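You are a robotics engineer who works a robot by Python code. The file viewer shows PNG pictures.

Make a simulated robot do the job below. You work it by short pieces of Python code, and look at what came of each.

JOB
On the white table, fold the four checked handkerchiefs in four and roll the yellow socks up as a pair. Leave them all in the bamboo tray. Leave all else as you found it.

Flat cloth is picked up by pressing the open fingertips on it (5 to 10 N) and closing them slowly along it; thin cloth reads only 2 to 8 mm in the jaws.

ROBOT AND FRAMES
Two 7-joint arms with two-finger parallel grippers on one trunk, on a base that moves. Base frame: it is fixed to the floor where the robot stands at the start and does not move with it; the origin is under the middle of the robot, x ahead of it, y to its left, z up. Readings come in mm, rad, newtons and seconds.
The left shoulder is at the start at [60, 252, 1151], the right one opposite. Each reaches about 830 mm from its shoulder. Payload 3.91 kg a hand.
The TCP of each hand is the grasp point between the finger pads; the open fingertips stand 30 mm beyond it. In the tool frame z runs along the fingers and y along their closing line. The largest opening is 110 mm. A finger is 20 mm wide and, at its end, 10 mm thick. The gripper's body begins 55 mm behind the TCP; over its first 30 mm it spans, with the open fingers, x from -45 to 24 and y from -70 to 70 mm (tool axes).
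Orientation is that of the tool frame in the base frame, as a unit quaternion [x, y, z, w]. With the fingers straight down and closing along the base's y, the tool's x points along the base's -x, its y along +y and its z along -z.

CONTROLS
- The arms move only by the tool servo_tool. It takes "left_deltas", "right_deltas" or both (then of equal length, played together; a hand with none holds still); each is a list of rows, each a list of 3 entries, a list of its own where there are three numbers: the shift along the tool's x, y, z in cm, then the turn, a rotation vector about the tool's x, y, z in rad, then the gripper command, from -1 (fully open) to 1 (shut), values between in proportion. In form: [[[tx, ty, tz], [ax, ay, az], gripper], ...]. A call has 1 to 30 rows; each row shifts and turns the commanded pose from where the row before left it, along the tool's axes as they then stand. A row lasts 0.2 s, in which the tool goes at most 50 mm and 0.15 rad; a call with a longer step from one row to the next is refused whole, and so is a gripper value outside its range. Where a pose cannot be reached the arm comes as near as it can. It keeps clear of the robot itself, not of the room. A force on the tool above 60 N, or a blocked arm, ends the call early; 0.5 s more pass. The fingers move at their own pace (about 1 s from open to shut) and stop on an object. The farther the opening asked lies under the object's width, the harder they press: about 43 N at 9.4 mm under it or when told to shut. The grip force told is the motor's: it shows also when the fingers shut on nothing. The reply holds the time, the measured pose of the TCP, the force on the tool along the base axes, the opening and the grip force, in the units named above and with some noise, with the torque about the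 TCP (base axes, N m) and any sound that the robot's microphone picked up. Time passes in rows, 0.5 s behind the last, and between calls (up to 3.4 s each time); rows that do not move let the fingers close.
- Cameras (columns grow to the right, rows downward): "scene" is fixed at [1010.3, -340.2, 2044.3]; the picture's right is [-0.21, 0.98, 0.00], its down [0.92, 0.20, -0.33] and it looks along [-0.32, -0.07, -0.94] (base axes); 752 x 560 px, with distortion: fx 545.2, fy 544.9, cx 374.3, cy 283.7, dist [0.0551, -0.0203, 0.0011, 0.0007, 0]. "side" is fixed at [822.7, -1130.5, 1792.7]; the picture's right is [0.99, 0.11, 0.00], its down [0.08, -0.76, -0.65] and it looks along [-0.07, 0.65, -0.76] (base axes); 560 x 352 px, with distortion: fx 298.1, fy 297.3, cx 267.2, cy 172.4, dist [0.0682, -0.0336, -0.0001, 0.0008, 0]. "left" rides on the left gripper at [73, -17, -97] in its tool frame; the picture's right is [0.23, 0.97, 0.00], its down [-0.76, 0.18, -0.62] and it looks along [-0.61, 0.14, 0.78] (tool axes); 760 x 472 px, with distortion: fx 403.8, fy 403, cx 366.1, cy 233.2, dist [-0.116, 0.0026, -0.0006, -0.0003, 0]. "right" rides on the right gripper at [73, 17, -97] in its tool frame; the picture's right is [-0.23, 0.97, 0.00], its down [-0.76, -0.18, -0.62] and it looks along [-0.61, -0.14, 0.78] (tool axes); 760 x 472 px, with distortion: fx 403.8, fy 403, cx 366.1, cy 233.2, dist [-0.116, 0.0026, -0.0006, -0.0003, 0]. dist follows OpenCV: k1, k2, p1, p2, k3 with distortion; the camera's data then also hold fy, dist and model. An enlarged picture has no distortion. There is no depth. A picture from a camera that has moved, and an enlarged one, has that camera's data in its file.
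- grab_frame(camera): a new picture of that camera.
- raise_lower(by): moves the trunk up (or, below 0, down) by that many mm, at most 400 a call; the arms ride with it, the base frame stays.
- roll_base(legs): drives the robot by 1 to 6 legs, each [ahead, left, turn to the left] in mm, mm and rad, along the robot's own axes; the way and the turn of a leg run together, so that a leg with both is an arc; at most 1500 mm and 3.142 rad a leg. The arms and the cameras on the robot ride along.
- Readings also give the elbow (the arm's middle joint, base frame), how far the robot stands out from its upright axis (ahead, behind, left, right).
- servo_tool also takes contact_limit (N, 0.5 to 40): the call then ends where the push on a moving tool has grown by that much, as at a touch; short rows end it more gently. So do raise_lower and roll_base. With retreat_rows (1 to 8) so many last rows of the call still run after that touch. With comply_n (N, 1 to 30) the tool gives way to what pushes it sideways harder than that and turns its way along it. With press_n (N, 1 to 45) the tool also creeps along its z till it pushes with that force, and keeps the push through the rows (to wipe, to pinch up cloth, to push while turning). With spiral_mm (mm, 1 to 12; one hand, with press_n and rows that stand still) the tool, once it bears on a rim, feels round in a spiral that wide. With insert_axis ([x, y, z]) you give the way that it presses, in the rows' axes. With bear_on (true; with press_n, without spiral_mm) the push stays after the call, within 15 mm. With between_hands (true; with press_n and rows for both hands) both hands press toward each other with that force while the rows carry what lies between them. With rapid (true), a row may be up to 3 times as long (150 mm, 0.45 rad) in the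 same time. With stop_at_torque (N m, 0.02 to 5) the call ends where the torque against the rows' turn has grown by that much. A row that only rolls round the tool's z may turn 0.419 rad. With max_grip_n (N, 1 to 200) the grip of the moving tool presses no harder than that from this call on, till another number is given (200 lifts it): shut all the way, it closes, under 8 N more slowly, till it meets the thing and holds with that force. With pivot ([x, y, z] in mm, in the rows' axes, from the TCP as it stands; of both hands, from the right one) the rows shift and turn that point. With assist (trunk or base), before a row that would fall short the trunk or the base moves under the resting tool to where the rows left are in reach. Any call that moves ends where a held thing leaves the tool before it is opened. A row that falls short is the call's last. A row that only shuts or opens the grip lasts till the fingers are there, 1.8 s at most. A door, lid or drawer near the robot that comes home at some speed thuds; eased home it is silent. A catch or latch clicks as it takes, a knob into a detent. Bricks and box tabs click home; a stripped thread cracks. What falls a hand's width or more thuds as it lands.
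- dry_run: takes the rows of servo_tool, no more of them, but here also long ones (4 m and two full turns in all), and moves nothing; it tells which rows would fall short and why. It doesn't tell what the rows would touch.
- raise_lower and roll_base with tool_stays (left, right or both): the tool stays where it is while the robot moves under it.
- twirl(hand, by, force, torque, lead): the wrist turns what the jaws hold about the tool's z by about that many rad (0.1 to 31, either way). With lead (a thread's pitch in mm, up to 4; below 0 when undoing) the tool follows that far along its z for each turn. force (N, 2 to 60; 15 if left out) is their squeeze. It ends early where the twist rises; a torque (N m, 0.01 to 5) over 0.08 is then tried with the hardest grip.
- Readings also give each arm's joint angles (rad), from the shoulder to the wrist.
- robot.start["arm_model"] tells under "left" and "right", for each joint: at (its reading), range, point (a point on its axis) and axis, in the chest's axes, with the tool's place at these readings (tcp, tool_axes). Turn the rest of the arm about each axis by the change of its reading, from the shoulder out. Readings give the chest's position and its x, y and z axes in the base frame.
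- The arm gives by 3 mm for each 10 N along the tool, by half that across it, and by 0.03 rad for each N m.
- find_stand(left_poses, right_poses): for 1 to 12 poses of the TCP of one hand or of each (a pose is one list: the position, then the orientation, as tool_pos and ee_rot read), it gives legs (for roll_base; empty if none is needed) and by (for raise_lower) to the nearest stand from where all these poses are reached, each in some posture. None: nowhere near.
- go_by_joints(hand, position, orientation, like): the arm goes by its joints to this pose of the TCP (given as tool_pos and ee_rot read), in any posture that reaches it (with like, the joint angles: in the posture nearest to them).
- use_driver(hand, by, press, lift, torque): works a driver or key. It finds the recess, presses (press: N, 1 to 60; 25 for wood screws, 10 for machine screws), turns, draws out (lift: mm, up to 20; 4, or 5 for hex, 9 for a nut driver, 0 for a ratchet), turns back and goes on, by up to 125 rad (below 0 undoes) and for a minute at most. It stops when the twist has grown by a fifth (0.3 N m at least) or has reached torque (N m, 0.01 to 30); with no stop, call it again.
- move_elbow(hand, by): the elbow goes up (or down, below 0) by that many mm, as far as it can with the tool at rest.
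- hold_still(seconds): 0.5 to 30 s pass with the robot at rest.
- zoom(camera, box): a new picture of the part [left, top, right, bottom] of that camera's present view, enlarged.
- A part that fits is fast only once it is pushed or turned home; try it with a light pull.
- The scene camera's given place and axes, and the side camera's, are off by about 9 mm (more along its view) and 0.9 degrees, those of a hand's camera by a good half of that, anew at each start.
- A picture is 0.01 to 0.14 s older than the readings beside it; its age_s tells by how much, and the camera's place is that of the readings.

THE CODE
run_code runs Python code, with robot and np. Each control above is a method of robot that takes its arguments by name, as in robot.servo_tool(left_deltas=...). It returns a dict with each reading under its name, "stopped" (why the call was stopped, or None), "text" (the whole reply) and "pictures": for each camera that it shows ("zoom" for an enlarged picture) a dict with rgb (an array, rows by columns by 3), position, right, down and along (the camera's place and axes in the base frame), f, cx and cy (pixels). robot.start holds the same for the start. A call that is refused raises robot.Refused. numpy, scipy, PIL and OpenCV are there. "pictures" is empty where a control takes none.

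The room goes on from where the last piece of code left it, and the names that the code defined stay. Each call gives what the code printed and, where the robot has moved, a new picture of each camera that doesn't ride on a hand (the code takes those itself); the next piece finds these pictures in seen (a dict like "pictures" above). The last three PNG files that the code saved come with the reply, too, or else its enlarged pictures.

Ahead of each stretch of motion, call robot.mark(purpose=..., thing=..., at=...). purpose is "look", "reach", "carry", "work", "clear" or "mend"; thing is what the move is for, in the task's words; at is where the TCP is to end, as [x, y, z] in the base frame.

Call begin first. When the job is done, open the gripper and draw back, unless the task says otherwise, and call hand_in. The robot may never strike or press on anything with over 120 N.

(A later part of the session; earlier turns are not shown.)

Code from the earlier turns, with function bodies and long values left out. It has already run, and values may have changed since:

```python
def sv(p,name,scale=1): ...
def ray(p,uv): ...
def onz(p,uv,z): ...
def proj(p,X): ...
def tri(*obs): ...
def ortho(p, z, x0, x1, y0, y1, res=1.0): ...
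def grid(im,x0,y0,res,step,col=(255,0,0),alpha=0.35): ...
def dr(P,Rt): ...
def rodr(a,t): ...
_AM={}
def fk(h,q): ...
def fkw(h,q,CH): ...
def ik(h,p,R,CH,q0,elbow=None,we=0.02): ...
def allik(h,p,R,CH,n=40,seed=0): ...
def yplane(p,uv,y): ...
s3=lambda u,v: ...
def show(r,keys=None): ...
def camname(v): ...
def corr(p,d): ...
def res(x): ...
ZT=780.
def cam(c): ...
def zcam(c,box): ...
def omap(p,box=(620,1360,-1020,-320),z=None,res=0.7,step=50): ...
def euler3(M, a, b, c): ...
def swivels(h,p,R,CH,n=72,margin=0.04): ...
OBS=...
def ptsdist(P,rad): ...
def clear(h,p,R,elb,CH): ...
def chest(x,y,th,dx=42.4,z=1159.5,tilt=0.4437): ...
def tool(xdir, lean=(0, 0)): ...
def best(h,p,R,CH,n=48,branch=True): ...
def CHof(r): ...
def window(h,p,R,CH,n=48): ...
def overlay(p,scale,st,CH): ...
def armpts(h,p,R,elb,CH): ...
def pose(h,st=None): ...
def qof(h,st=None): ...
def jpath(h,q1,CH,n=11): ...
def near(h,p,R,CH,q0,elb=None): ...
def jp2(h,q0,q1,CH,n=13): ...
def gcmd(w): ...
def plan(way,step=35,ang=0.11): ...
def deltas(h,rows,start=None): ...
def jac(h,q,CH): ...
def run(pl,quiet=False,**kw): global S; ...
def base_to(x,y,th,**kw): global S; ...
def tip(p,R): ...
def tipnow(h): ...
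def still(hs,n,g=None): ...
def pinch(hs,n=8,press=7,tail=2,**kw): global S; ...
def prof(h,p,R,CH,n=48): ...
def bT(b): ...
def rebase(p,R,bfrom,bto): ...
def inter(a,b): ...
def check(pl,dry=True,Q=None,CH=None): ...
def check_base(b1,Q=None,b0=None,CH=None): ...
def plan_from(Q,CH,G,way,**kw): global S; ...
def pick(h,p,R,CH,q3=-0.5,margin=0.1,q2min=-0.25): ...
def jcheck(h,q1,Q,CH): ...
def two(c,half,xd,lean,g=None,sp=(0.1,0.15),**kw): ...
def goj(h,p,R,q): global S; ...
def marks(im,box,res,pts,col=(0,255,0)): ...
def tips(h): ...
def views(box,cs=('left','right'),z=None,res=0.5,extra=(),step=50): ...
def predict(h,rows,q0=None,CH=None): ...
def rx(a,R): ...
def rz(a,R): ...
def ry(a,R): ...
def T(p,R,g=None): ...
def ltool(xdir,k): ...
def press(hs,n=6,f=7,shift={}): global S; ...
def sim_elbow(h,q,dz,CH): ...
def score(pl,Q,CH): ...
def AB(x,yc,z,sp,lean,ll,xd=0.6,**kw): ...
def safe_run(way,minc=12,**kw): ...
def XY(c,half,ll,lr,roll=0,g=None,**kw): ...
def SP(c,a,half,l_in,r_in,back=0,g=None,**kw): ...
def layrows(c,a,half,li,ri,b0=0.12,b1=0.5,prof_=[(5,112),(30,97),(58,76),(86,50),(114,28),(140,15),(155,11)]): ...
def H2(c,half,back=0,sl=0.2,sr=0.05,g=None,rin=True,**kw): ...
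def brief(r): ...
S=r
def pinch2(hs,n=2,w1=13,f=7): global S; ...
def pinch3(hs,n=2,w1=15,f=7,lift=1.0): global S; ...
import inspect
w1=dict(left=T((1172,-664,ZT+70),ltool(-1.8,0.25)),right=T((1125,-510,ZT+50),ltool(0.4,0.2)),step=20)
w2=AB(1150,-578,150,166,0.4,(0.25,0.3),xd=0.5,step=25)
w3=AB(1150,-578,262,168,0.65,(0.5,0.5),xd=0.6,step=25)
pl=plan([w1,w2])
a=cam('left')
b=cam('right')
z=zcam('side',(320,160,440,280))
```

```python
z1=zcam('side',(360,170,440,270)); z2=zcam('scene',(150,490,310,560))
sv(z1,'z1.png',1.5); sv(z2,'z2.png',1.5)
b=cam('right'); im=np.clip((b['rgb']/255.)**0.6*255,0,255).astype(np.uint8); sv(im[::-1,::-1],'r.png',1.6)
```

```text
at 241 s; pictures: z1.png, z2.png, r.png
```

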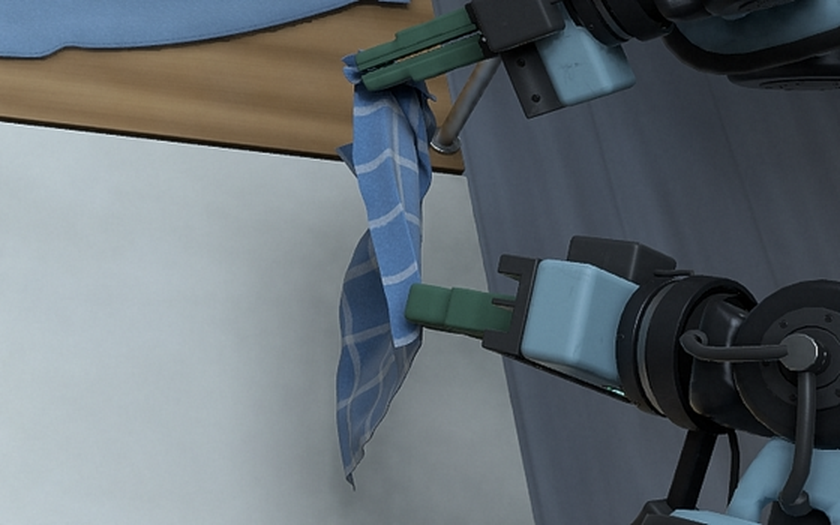

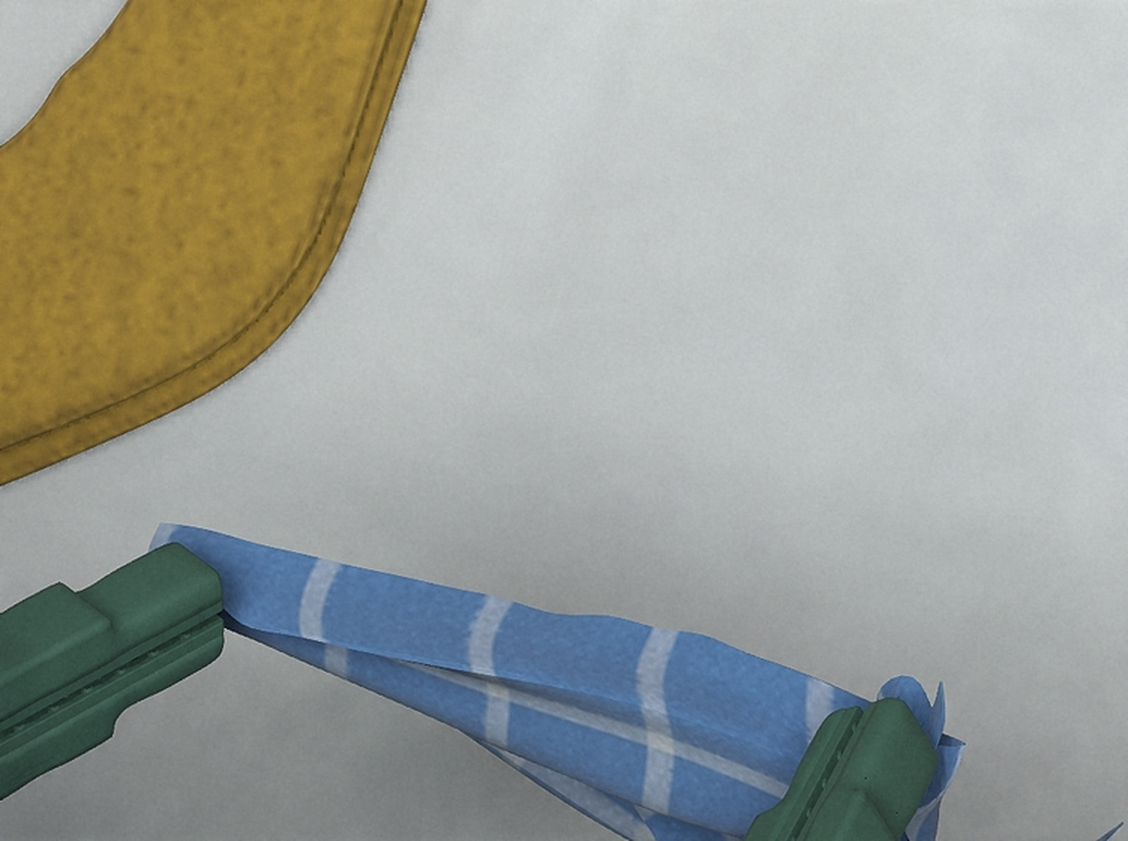

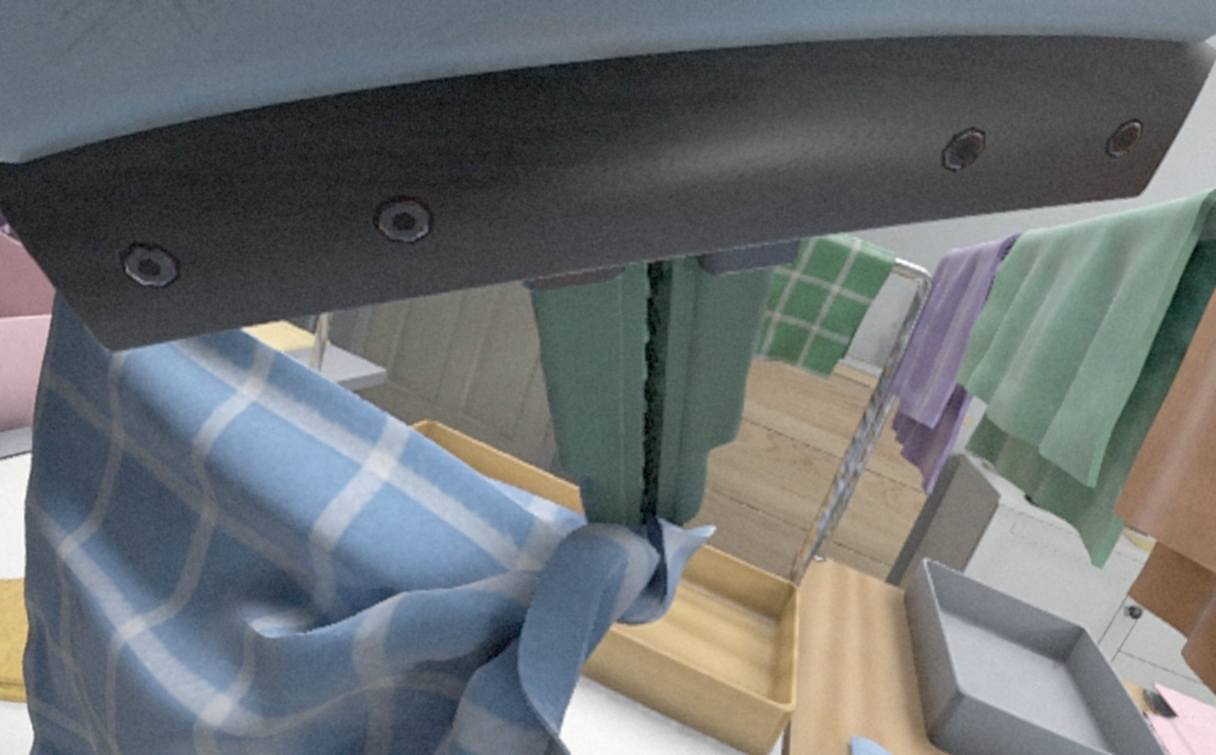

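```python
for px in [(352/1.5,488/1.5),(338/1.5,150/1.5),(435/1.5,97/1.5)]:
    d=ray(z1,*px) if len(inspect.signature(ray).parameters)==3 else ray(z1,px)
    print(px,d)
    o,dd=d if isinstance(d,tuple) else (np.array(z1['position']),d)
    for x in (1120,1150,1180): print('  ',(o+dd*(x-o[0])/dd[0]).round())
a=cam('left'); im=np.clip((a['rgb']/255.)**0.6*255,0,255).astype(np.uint8); sv(im[::-1,::-1],'l.png',1.6)
z3=zcam('side',(380,170,415,215)); sv(np.clip((z3['rgb']/255.)**0.7*255,0,255).astype(np.uint8),'z3.png',1.5)
```

```text
(234.66666666666666, 325.3333333333333) (array([  826.88, -1136.58,  1794.69]), array([[ 0.31,  0.42, -0.85]]))
   [[1120. -843. 2088.]]
   [[1150. -813. 2118.]]
   [[1180. -783. 2148.]]
(225.33333333333334, 100.0) (array([  826.88, -1136.58,  1794.69]), array([[ 0.3 ,  0.58, -0.76]]))
   [[1120. -843. 2088.]]
   [[1150. -813. 2118.]]
   [[1180. -783. 2148.]]
(290.0, 64.66666666666667) (array([  826.88, -1136.58,  1794.69]), array([[ 0.35,  0.6 , -0.72]]))
   [[1120. -843. 2088.]]
   [[1150. -813. 2118.]]
   [[1180. -783. 2148.]]
at 241 s; pictures: l.png, z3.png
```

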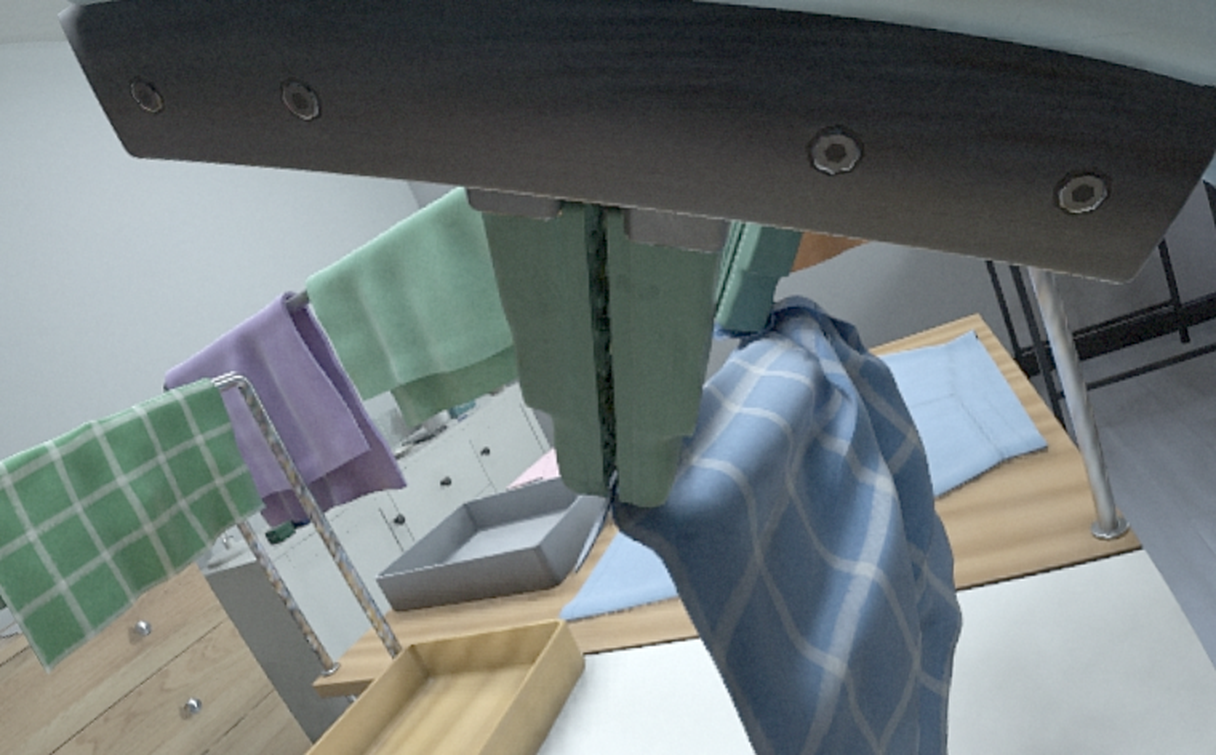

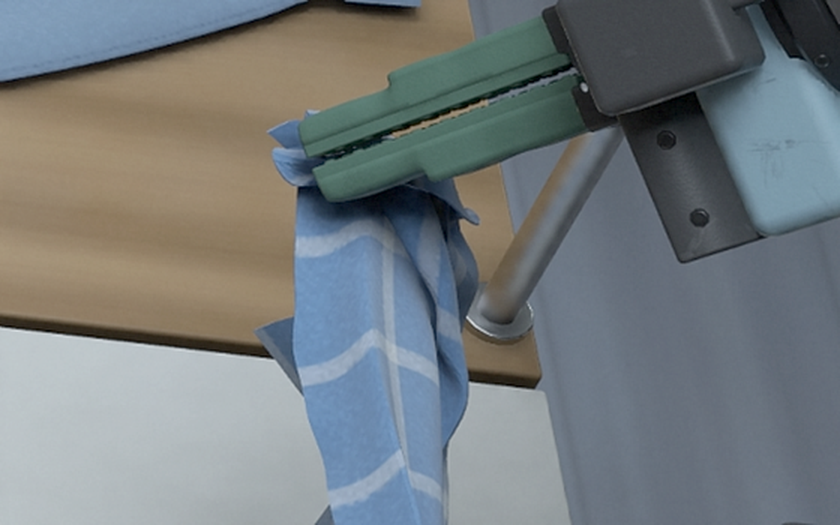

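```python
def onx(p,uv,x):
    o,v=ray(p,uv); v=v[0]; return o+v*(x-o[0])/v[0]
for px in [(352/1.5,488/1.5),(338/1.5,150/1.5),(435/1.5,97/1.5)]:
    print(px,[onx(z1,px,x).round() for x in (1120,1150,1180,1210)])
print(tipnow('right'),tipnow('left'))
z4=zcam('scene',(235,520,305,560)); sv(z4,'z4.png',1.2)
zr=zcam('right',(300,0,760,280)); sv(np.clip((zr['rgb']/255.)**0.6*255,0,255).astype(np.uint8)[::-1,::-1],'zr.png',1.6)
```

```text
(234.66666666666666, 325.3333333333333) [array([1120., -747.,  997.]), array([1150., -707.,  915.]), array([1180., -667.,  834.]), array([1210., -627.,  752.])]
(225.33333333333334, 100.0) [array([1120., -568., 1056.]), array([1150., -510.,  980.]), array([1180., -452.,  905.]), array([1210., -394.,  829.])]
(290.0, 64.66666666666667) [array([1120., -630., 1186.]), array([1150., -579., 1123.]), array([1180., -527., 1061.]), array([1210., -475.,  999.])]
[1151.43 -494.82 1039.69] [1149.91 -662.42 1041.91]
at 241 s; pictures: z4.png, zr.png
```

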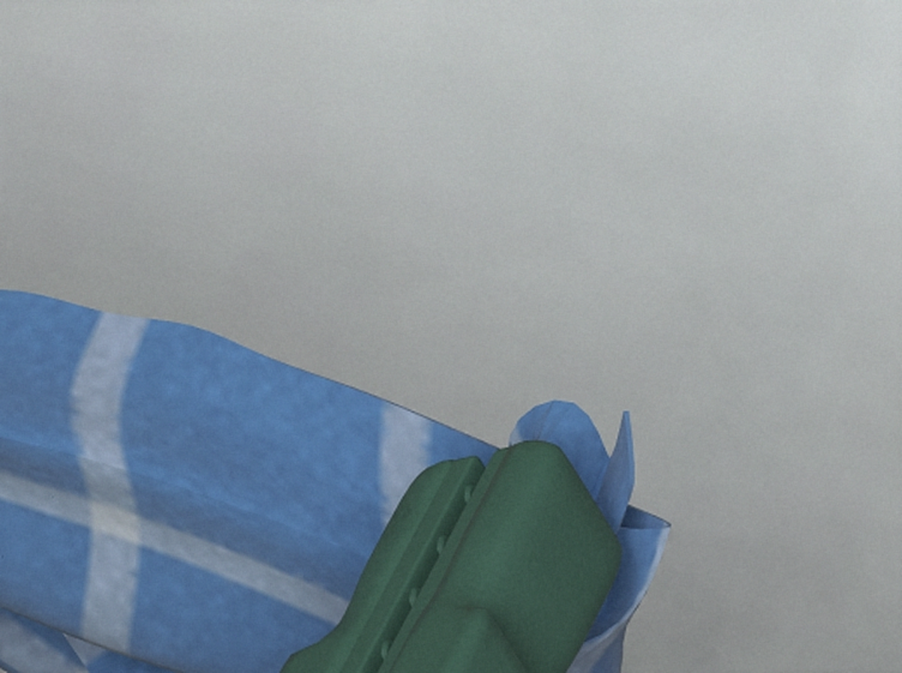

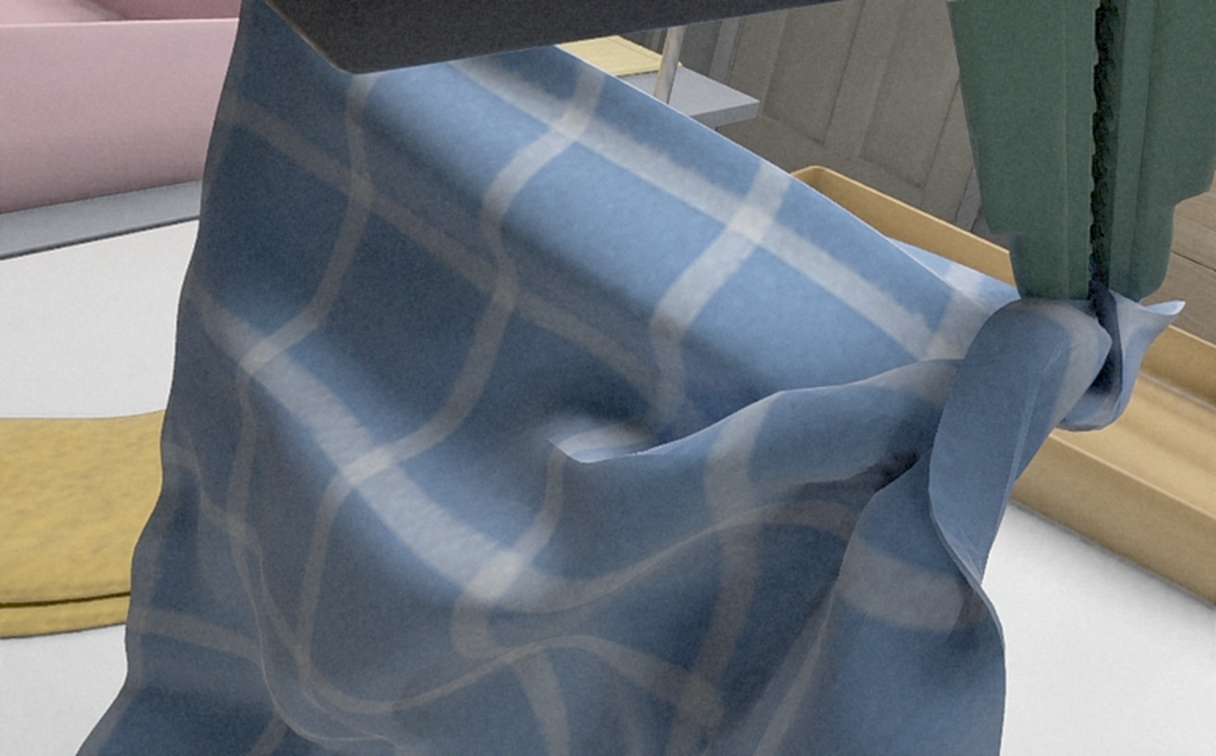

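```python
RLn=pose('left')[1]; RRn=pose('right')[1]
for zl,yl,xl in [(1100,-640,1150),(1110,-630,1170),(1120,-620,1130)]:
    wa=dict(right=T((1156,-492,1041),RRn,gcmd(40)),left=T(tipnow('left'),RLn),n=3)
    wb=dict(right=T((1190,-490,1020),RRn,gcmd(50)),left=T((1150,-655,1055),RLn),step=25)
    wc=dict(right=T((1210,-510,900),tool(0.75,(-0.6,-0.2)),gcmd(50)),left=T((xl,yl,zl),tool(-np.pi/2-0.05,(-0.55,0.6))),step=25)
    print(zl,yl,xl); check(plan([wa,wb,wc]),False)
```

```text
1100 -640 1150
left 10 rows; min clear 34 elbow-postG @9; max err 0; end q [ 1.03  0.28 -1.07  2.23  0.38 -1.55  0.02] elb [ 1216. -1031.  1070.]
right 10 rows; min clear 54 fore-postW @0; max err 0; end q [ 0.12  0.61 -0.37  2.26  0.52 -1.26 -0.28] elb [1613. -347.  982.]
  arms apart 90 @3
1110 -630 1170
left 10 rows; min clear 28 elbow-postG @9; max err 0; end q [ 1.05  0.22 -1.09  2.25  0.37 -1.63  0.06] elb [ 1214. -1011.  1072.]
right 10 rows; min clear 54 fore-postW @0; max err 0; end q [ 0.12  0.61 -0.37  2.26  0.52 -1.26 -0.28] elb [1613. -347.  982.]
  arms apart 90 @3
1120 -620 1130
left 10 rows; min clear 19 elbow-postG @9; max err 0; end q [ 1.09  0.22 -1.04  2.13  0.43 -1.54 -0.01] elb [ 1206. -1010.  1085.]
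right 10 rows; min clear 54 fore-postW @0; max err 0; end q [ 0.12  0.61 -0.37  2.26  0.52 -1.26 -0.28] elb [1613. -347.  982.]
  arms apart 90 @3
at 241 s; pictures: none, as the robot has not moved
```

```python
wc=dict(right=T((1210,-510,900),tool(0.75,(-0.6,-0.2)),gcmd(50)),left=T((1150,-640,1100),tool(-np.pi/2-0.05,(-0.55,0.6))),step=25)
wa=dict(right=T((1154,-492,1041),RRn,gcmd(40)),left=T(tipnow('left'),RLn),n=4)
robot.mark(purpose='mend',thing='blue checked handkerchief',at=[float(v) for v in wc['right'][0]])
r=safe_run([wa,wb,wc])
def gam(p,g=0.65,flip=False):
    im=np.clip((p['rgb']/255.)**g*255,0,255).astype(np.uint8); return im[::-1,::-1] if flip else im
b=cam('right'); z1=zcam('side',(350,180,440,290)); sv(gam(b),'r.png',1.5); sv(z1,'z1.png',1.5)
```

```text
clear/err {'left': (34, 0), 'right': (53, 0)}
t 243.9 stopped: None {}
  left tip [1149.6 -639.8 1101. ] F [-0.4, 0.1, -0.4] Mx_tool 0.06 w 1.5 g 42.7 elb [ 1216. -1030.  1070.] q [ 1.03  0.28 -1.06  2.23  0.39 -1.56  0.02] clr 33 elbow-postG
  right tip [1210.6 -508.3  900.4] F [0.0, -0.4, 0.1] Mx_tool 0.10 w 50.0 g 0.1 elb [1614. -349.  981.] q [ 0.11  0.61 -0.36  2.27  0.51 -1.27 -0.29] clr 65 hand-postW
at 245 s; pictures: scene, side, r.png, z1.png
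```

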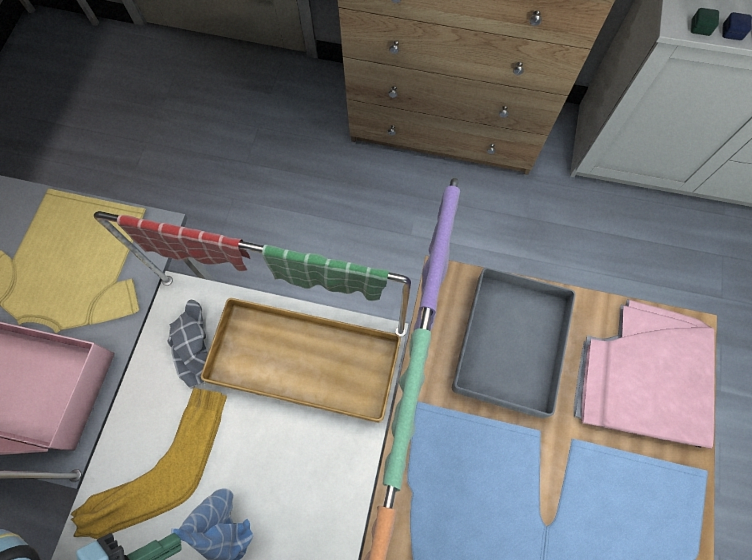

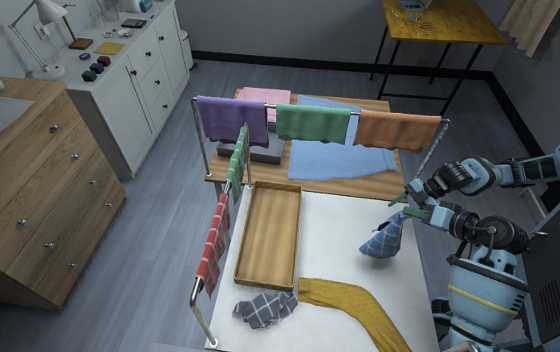

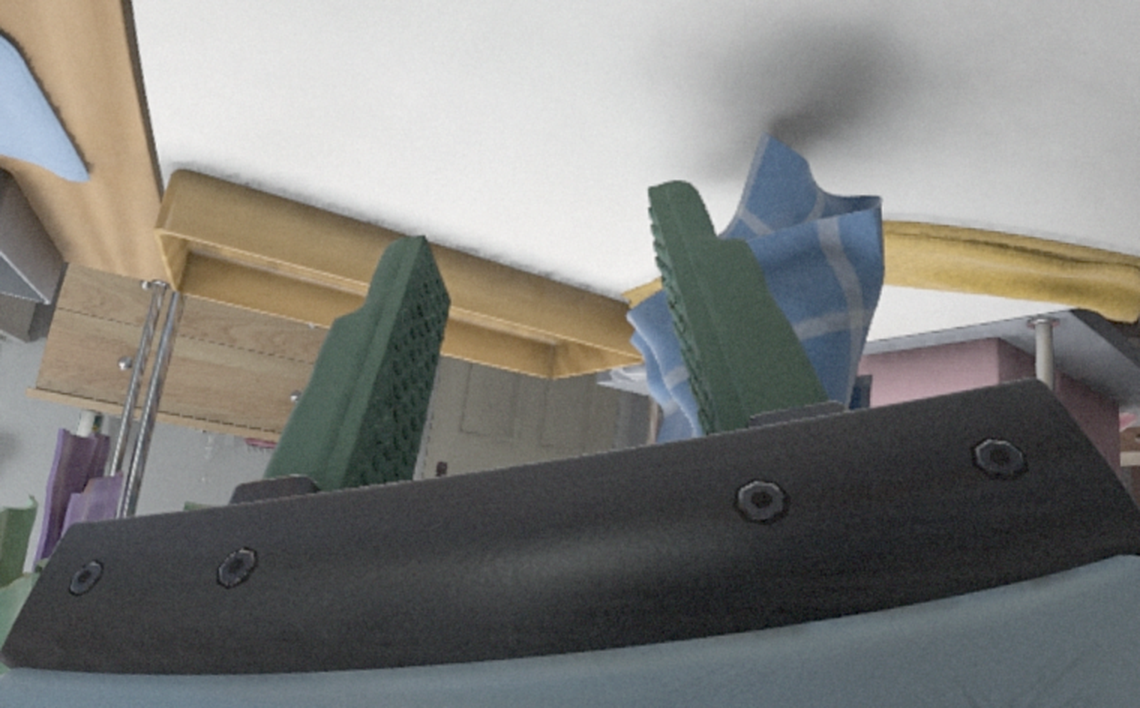

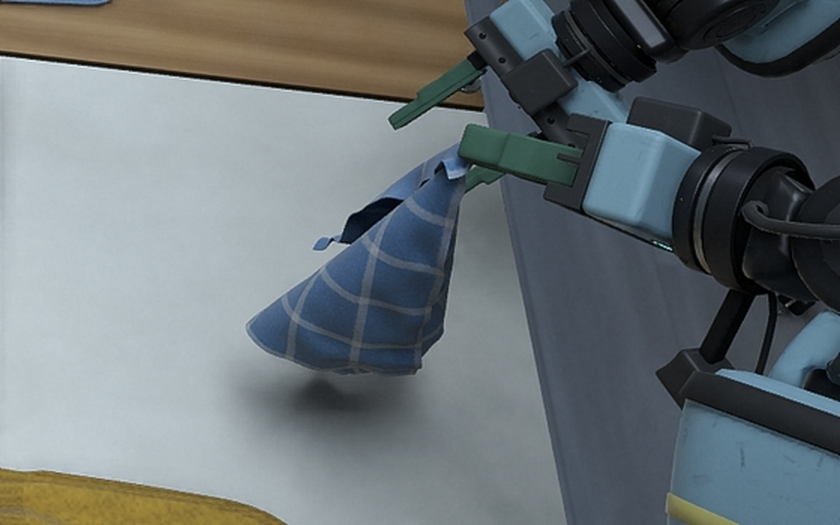

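```python
z1=zcam('side',(352,205,412,265)); z2=zcam('scene',(160,475,270,560)); zr=zcam('right',(380,70,620,310))
sv(gam(z1,.8),'z1.png',2); sv(gam(z2,.8),'z2.png',1.5); sv(gam(zr,.7),'zr.png',1.6); print(z1['rgb'].shape,z2['rgb'].shape,zr['rgb'].shape)
```

```text
(350, 560, 3) (561, 752, 3) (473, 760, 3)
at 247 s; pictures: z1.png, z2.png, zr.png
```

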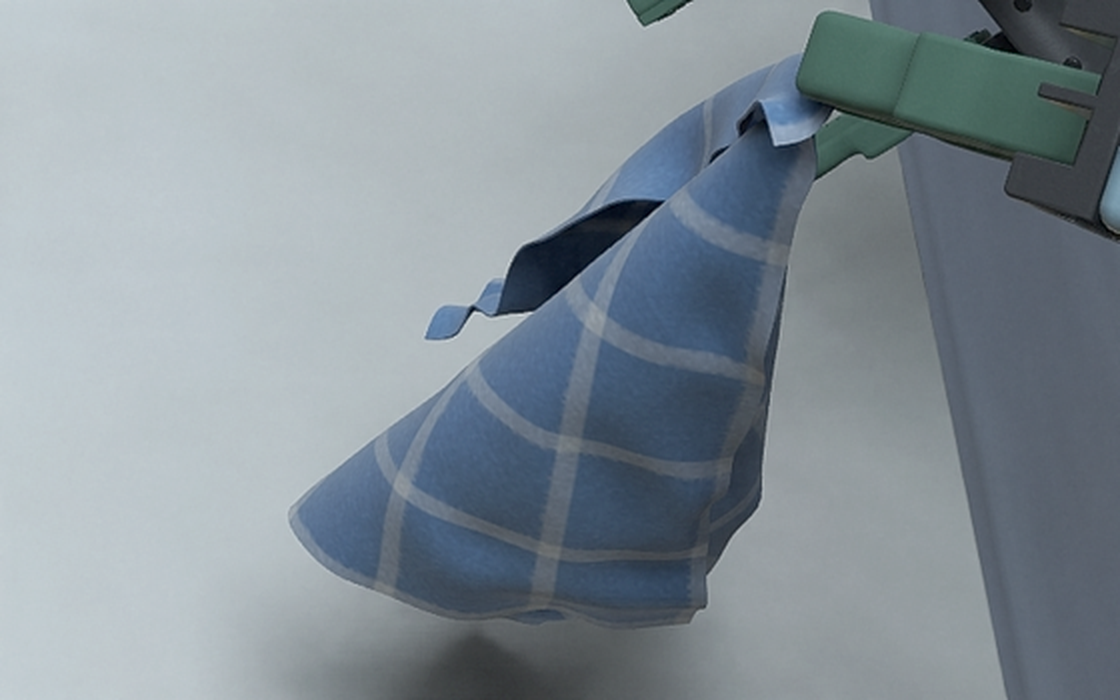

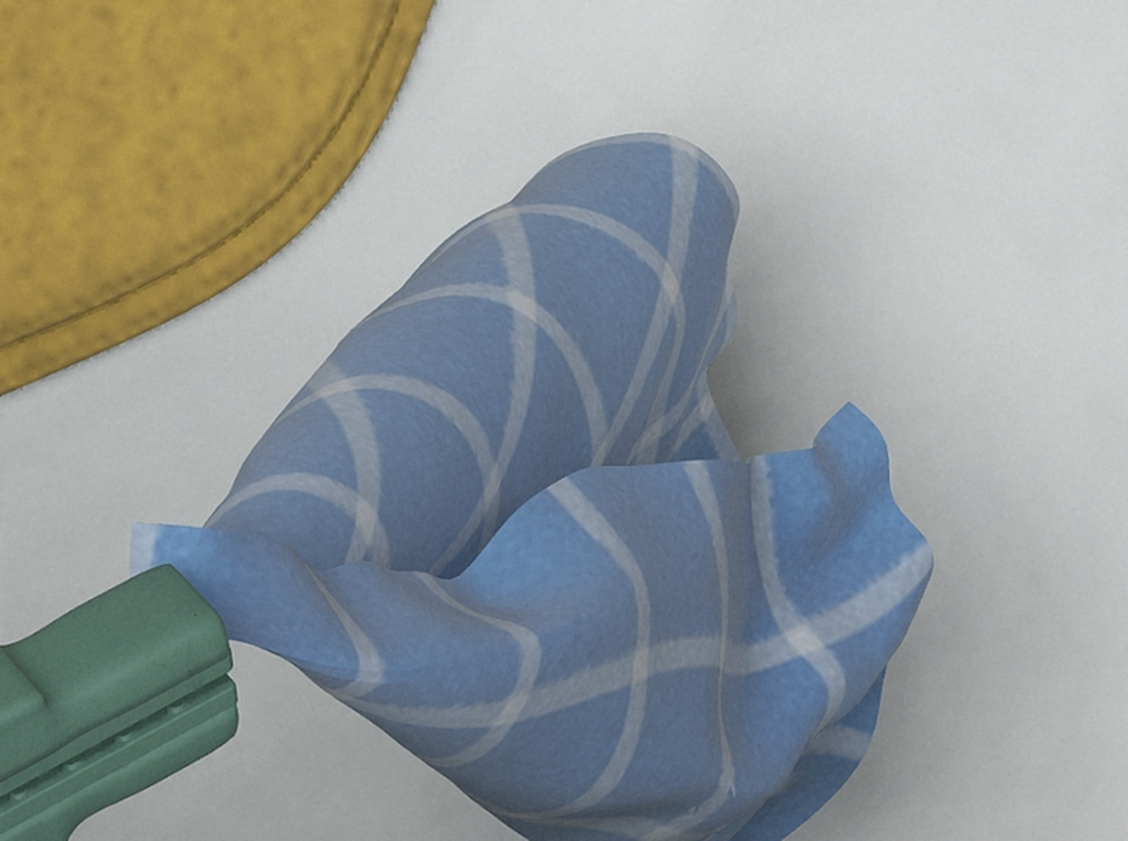

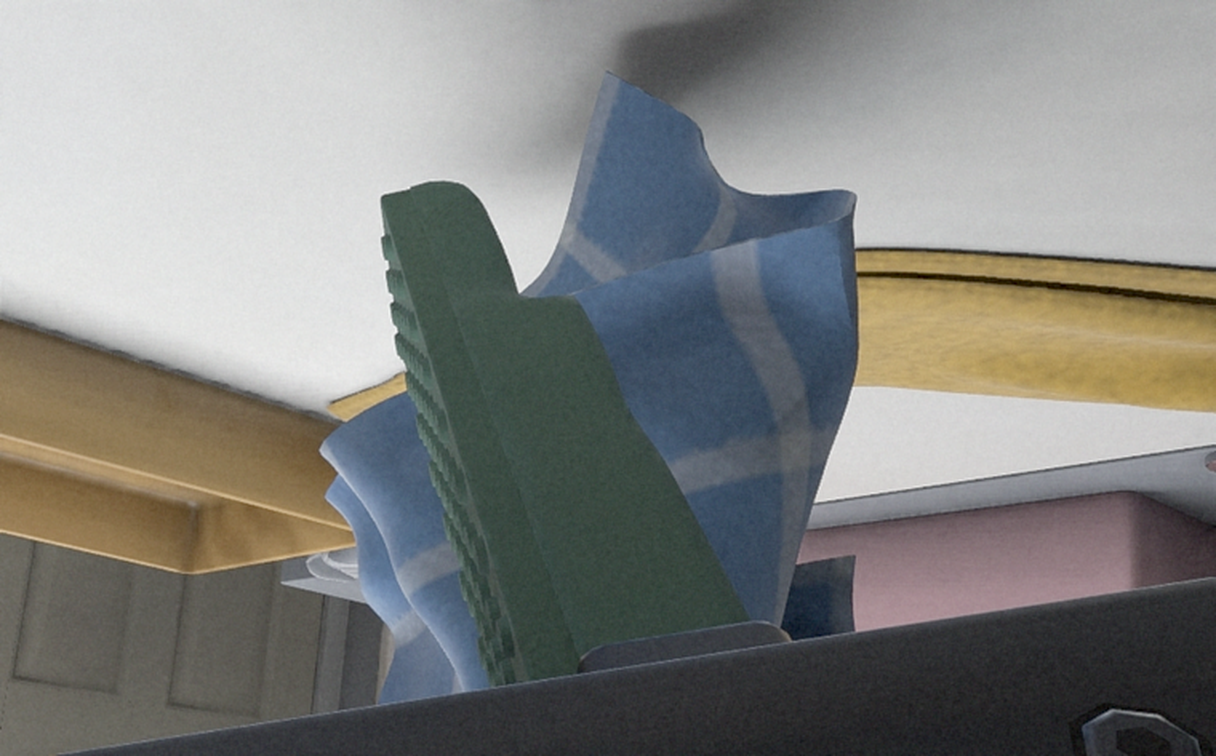

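```python
sB=(z2,(850/1.5,402/1.5)); dB=(z1,(425/2,338/2)); rB=(zr,(325/1.6,495/1.6))
print('B',tri(sB,dB),tri(sB,rB),tri(sB,dB,rB))
print('BC41',tri((z2,(932/1.5,555/1.5)),(zr,(320/1.6,447/1.6))),tri((z2,(932/1.5,555/1.5)),(z1,(500/2,280/2))))
print('AB206',tri((z2,(760/1.5,457/1.5)),(zr,(392/1.6,640/1.6))),tri((z2,(760/1.5,457/1.5)),(z1,(503/2,310/2))))
print('AB165',tri((z2,(697/1.5,462/1.5)),(z1,(520/2,250/2))))
print('AB124',tri((z2,(560/1.5,478/1.5)),(z1,(608/2,203/2))))
print('D',tri((z1,(700/2,615/2)),(zr,(853/1.6,557/1.6))))
print('C',tri((z1,(545/2,620/2)),(zr,(608/1.6,72/1.6))))
print('A',tri((z2,(132/1.5,522/1.5)),(z1,(775/2,147/2))),tipnow('left'))
```

```text
B (array([1119.62, -594.14,  887.29]), [1.2, 1.2]) (array([1118.47, -593.73,  890.12]), [0.7, 0.7]) (array([1119.08, -594.38,  889.63]), [1.4, 1.7, 0.7])
BC41 (array([1143.04, -573.  ,  887.88]), [2.8, 2.8]) (array([1143.58, -571.37,  886.27]), [1.8, 1.8])
AB206 (array([1129.94, -603.69,  920.8 ]), [3.6, 3.6]) (array([1130.57, -601.73,  919.72]), [2.7, 2.7])
AB165 (array([1127.64, -604.08,  954.83]), [0.3, 0.3])
AB124 (array([1132.48, -616.64, 1002.16]), [3.2, 3.2])
D (array([1185.44, -677.73,  894.61]), [1.9, 1.9])
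C (array([1171.62, -628.3 ,  795.2 ]), [6.5, 6.5])
A (array([1139.62, -657.44, 1094.3 ]), [1.3, 1.3]) [1149.64 -639.84 1100.98]
at 247 s; pictures: none, as the robot has not moved
```

```python
print(_AM['left'][5])
for xd,ln in [(-0.5,(-0.7,0.2)),(-0.5,(-0.65,0.4)),(-0.7,(-0.75,0.25)),(-0.5,(-0.8,0.0))]:
    print(xd,ln); check(plan([dict(left=T((1130,-660,1100),tool(xd,ln)),right=T((1205,-530,915),tool(0.9,(-0.45,-0.55))),step=25)]),False)
```

```text
[[-1.15  2.97]
 [-0.4   2.57]
 [-2.57  2.57]
 [ 0.03  2.51]
 [-2.86  2.86]
 [-2.01  2.01]
 [-3.    3.  ]]
-0.5 (-0.7, 0.2)
left 10 rows; min clear -2 elbow-postG @9; max err 0; end q [ 1.32  0.15 -1.28  2.06  0.46 -1.95  1.2 ] elb [1180. -975. 1147.]
right 10 rows; min clear 12 wrist-towel @9; max err 0; end q [ 0.21  0.67 -0.3   2.09  1.11 -1.2  -0.57] elb [1592. -325.  998.]
  arms apart 161 @5
-0.5 (-0.65, 0.4)
left 10 rows; min clear 36 elbow-postG @0; max err 0; end q [ 0.82  0.03 -0.86  2.17  0.08 -1.87  0.71] elb [1268. -961. 1019.]
right 10 rows; min clear 12 wrist-towel @9; max err 0; end q [ 0.21  0.67 -0.3   2.09  1.11 -1.2  -0.57] elb [1592. -325.  998.]
  arms apart 167 @0
-0.7 (-0.75, 0.25)
left 8 rows; min clear 19 elbow-postG @7; max err 0; end q [ 1.15  0.13 -1.2   2.12  0.2  -1.96  0.85] elb [1202. -976. 1098.]
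right 8 rows; min clear 12 wrist-towel @7; max err 0; end q [ 0.21  0.67 -0.3   2.09  1.11 -1.19 -0.57] elb [1592. -325.  998.]
  arms apart 156 @6
-0.5 (-0.8, 0.0)
left 10 rows; min clear 33 elbow-postG @0; max err 13; end q [ 0.75 -0.15 -0.98  2.   -0.48 -1.96  0.4 ] elb [1305. -907. 1008.]
right 10 rows; min clear 12 wrist-towel @9; max err 0; end q [ 0.21  0.67 -0.3   2.09  1.11 -1.2  -0.57] elb [1592. -325.  998.]
  arms apart 137 @9
at 247 s; pictures: none, as the robot has not moved
```

```python
w=dict(left=T((1120,-655,1100),tool(-0.7,(-0.65,0.4))),right=T((1222,-545,925),tool(0.6,(-0.65,-0.25)),gcmd(40)),step=25,ang=0.09)
robot.mark(purpose='mend',thing='blue checked handkerchief',at=[float(v) for v in w['right'][0]])
r=safe_run([w])
z1=zcam('side',(345,205,425,275)); z2=zcam('scene',(150,470,270,560)); b=cam('right')
sv(gam(z1,.8),'z1.png',2); sv(gam(z2,.8),'z2.png',1.5); sv(gam(b,.7),'zr.png',1.6)
```

```text
clear/err {'left': (35, 0), 'right': (69, 0)}
t 248.9 stopped: None {}
  left tip [1119.3 -655.  1099.6] F [-0.4, 0.2, -0.3] Mx_tool 0.00 w 1.5 g 42.5 elb [1251. -971. 1034.] q [ 0.89  0.07 -0.9   2.13  0.15 -1.83  0.58] clr 67 elbow-postG
  right tip [1221.8 -544.8  925.4] F [0.0, 0.0, -0.1] Mx_tool 0.06 w 41.1 g 0.0 elb [1626. -377.  965.] q [ 0.05  0.52 -0.34  2.37  0.46 -1.28 -0.14] clr 97 hand-towel
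at 250 s; pictures: scene, side, z1.png, z2.png, zr.png
```

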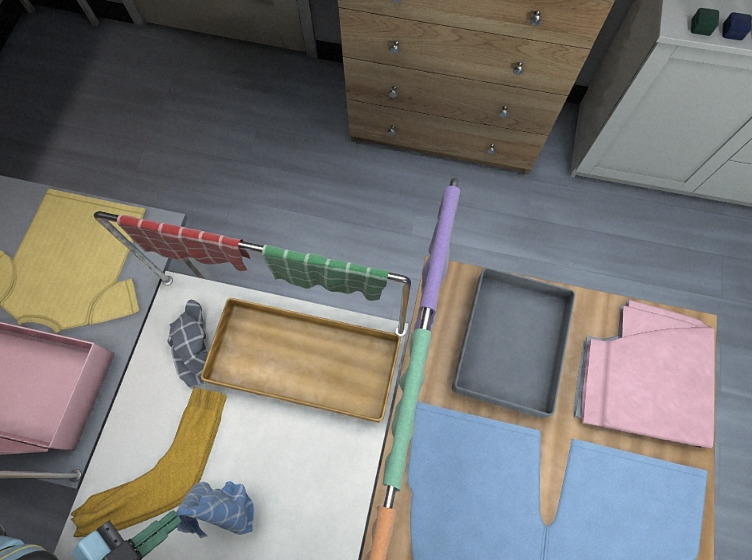

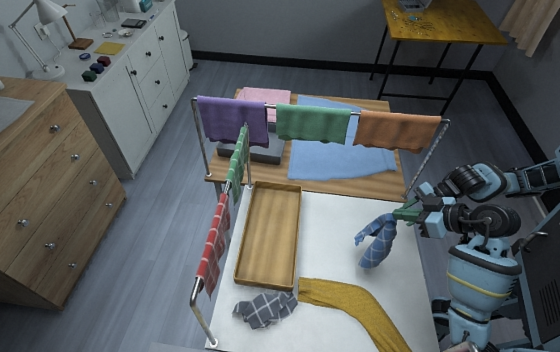

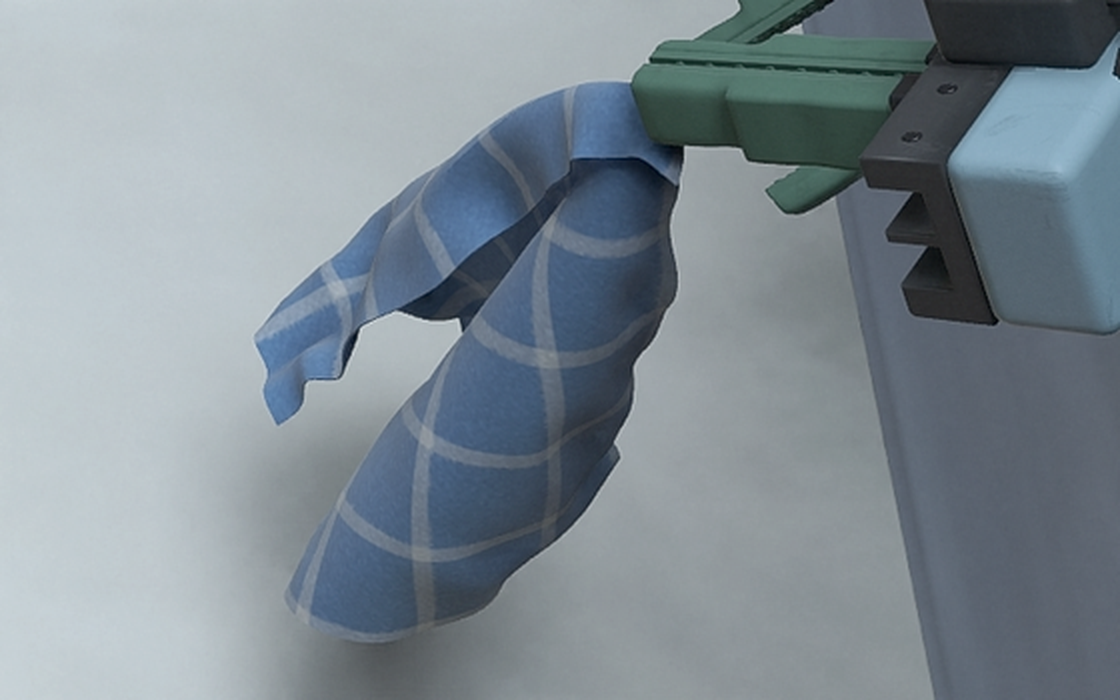

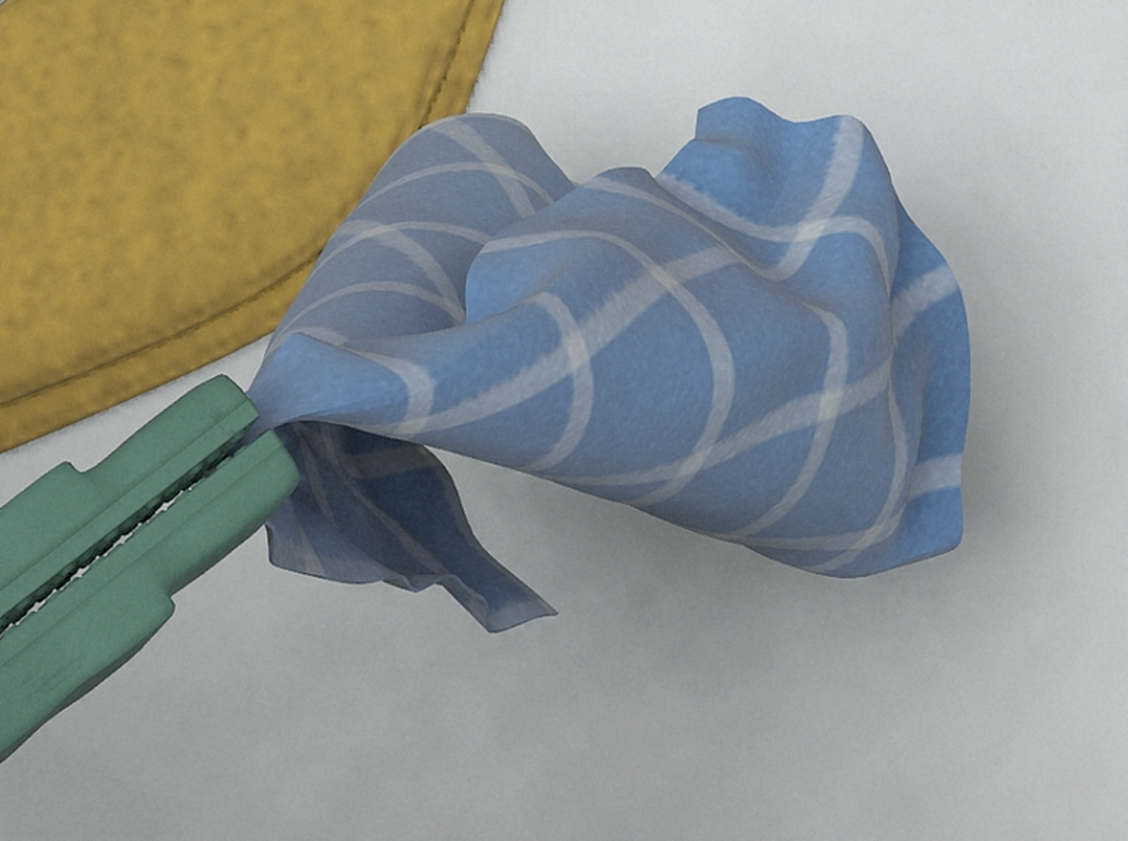

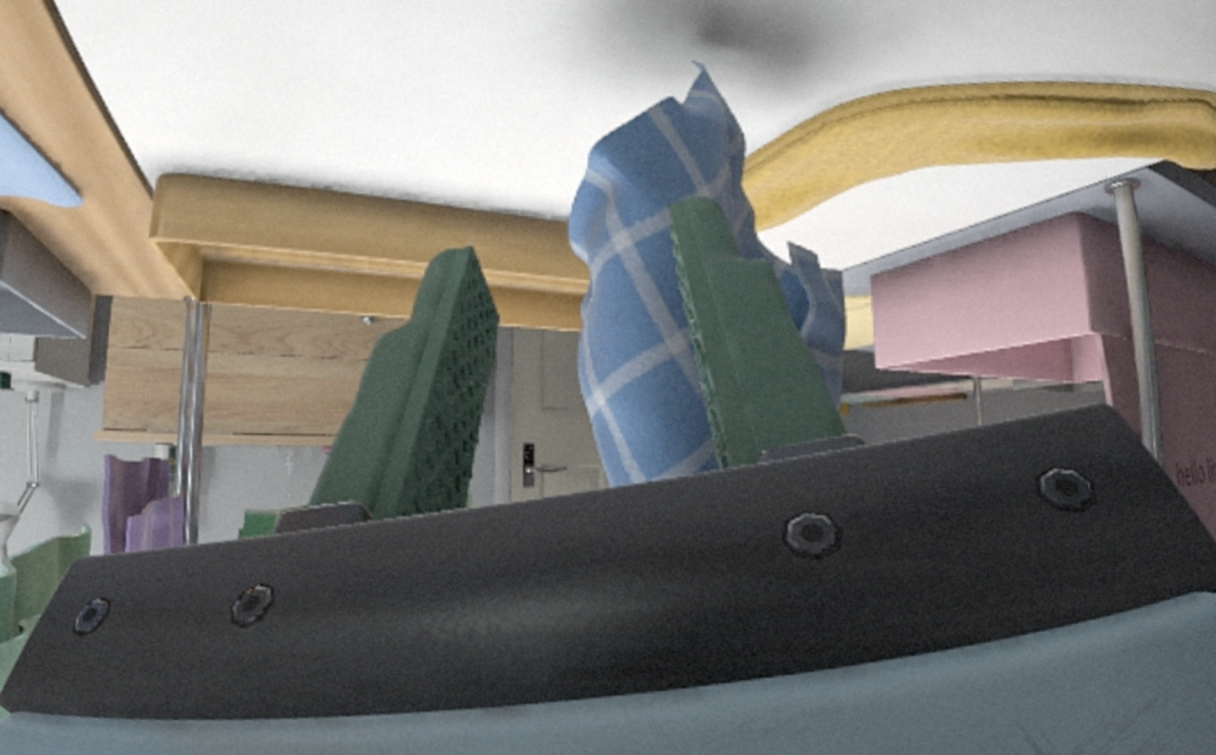

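```python
print('D',tri((z2,(556/1.5,613/1.5)),(b,(789/1.6,243/1.6))),tri((z2,(556/1.5,613/1.5)),(z1,(612/2,446/2))))
print('D2',tri((z2,(490/1.5,631/1.5)),(b,(821/1.6,268/1.6))),tri((z2,(490/1.5,631/1.5)),(z1,(620/2,460/2))))
print('DC',tri((z2,(470/1.5,520/1.5)),(z1,(558/2,535/2))),tri((z2,(425/1.5,445/1.5)),(z1,(497/2,592/2))))
print('AD',tri((z2,(380/1.5,582/1.5)),(z1,(632/2,405/2))),tri((z2,(272/1.5,563/1.5)),(z1,(676/2,290/2))))
zr=zcam('right',(440,110,560,260)); sv(gam(zr,.6),'zr.png',1.4)
```

```text
D (array([1166.26, -650.57,  889.97]), [1.9, 1.9]) (array([1169.46, -649.17,  895.9 ]), [5.3, 5.3])
D2 (array([1171.14, -660.49,  899.81]), [2.4, 2.4]) (array([1171.43, -658.37,  903.22]), [2.4, 2.4])
DC (array([1155.73, -675.13,  880.61]), [2.9, 2.9]) (array([1141.77, -691.36,  867.45]), [0.8, 0.8])
AD (array([1158.93, -667.3 ,  954.92]), [1.2, 1.2]) (array([1150.2 , -667.13, 1023.63]), [1.1, 1.1])
at 251 s; pictures: zr.png
```

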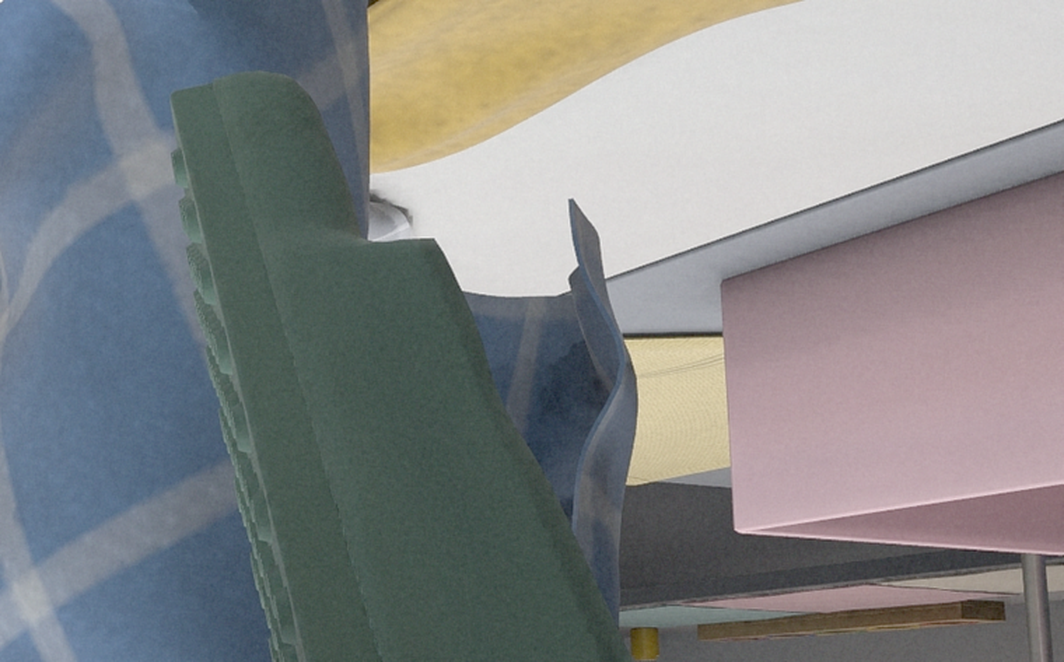

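```python
def hd(az,pitch,cam_up=False):
    # fingers toward heading az, pitched down by pitch; closing axis level
    z=np.array([np.cos(az)*np.cos(pitch),np.sin(az)*np.cos(pitch),-np.sin(pitch)])
    x=np.array([np.cos(az)*np.sin(pitch),np.sin(az)*np.sin(pitch),np.cos(pitch)])*(1 if cam_up else -1)
    return np.c_[x,np.cross(z,x),z]
P=np.array([1156,-670,897.])
for az,pt in [(215,25),(210,30),(215,35)]:
    Rg=hd(np.radians(az),np.radians(pt))
    way=[dict(right=T(P-45*Rg[:,2],Rg,gcmd(36)),step=25),dict(right=T(P,Rg),step=15)]
    print(az,pt); Q=check(plan(way),False)
    way2=[dict(right=T((1140,-570,930),tool(1.0,(-0.55,-0.3))),left=T((1120,-670,1070),tool(-0.5,(-0.6,0.4)))),
          dict(right=T((1110,-480,1030),tool(1.5,(-0.55,0.0))),left=T((1110,-680,1040),tool(-0.2,(-0.55,0.35))))]
    check(plan_from(Q,CHof(S),None,way2),False,Q)
```

```text
215 25
right 7 rows; min clear 115 hand-towel @0; max err 0; end q [ 0.08  0.29 -0.51  2.03  0.55 -0.74 -0.33] elb [1604. -449.  936.]
  arms apart 139 @4
left 13 rows; min clear 70 elbow-postG @0; max err 0; end q [ 0.7   0.03 -0.74  2.08  0.12 -1.83  0.87] elb [1297. -969.  993.]
right 13 rows; min clear -17 fore-postW @12; max err 0; end q [ 0.86  0.65 -0.68  2.08  0.7  -1.65 -0.84] elb [1442. -305. 1072.]
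  arms apart 101 @7
210 30
right 8 rows; min clear 114 hand-towel @0; max err 0; end q [ 0.08  0.22 -0.51  2.07  0.36 -0.88 -0.19] elb [1602. -471.  932.]
  arms apart 123 @4
left 13 rows; min clear 70 elbow-postG @0; max err 0; end q [ 0.7   0.03 -0.74  2.08  0.12 -1.83  0.87] elb [1297. -969.  993.]
right 13 rows; min clear -16 fore-postW @12; max err 0; end q [ 0.85  0.65 -0.67  2.08  0.69 -1.66 -0.84] elb [1442. -307. 1070.]
  arms apart 101 @7
215 35
right 8 rows; min clear 113 hand-towel @0; max err 0; end q [ 0.16  0.26 -0.52  2.06  0.45 -1.01 -0.22] elb [1578. -455.  936.]
  arms apart 116 @4
left 12 rows; min clear 71 elbow-postG @0; max err 0; end q [ 0.7   0.03 -0.74  2.08  0.12 -1.83  0.87] elb [1297. -969.  993.]
right 12 rows; min clear -16 fore-postW @11; max err 0; end q [ 0.85  0.64 -0.66  2.08  0.69 -1.66 -0.85] elb [1442. -308. 1069.]
  arms apart 100 @2
at 251 s; pictures: none, as the robot has not moved
```

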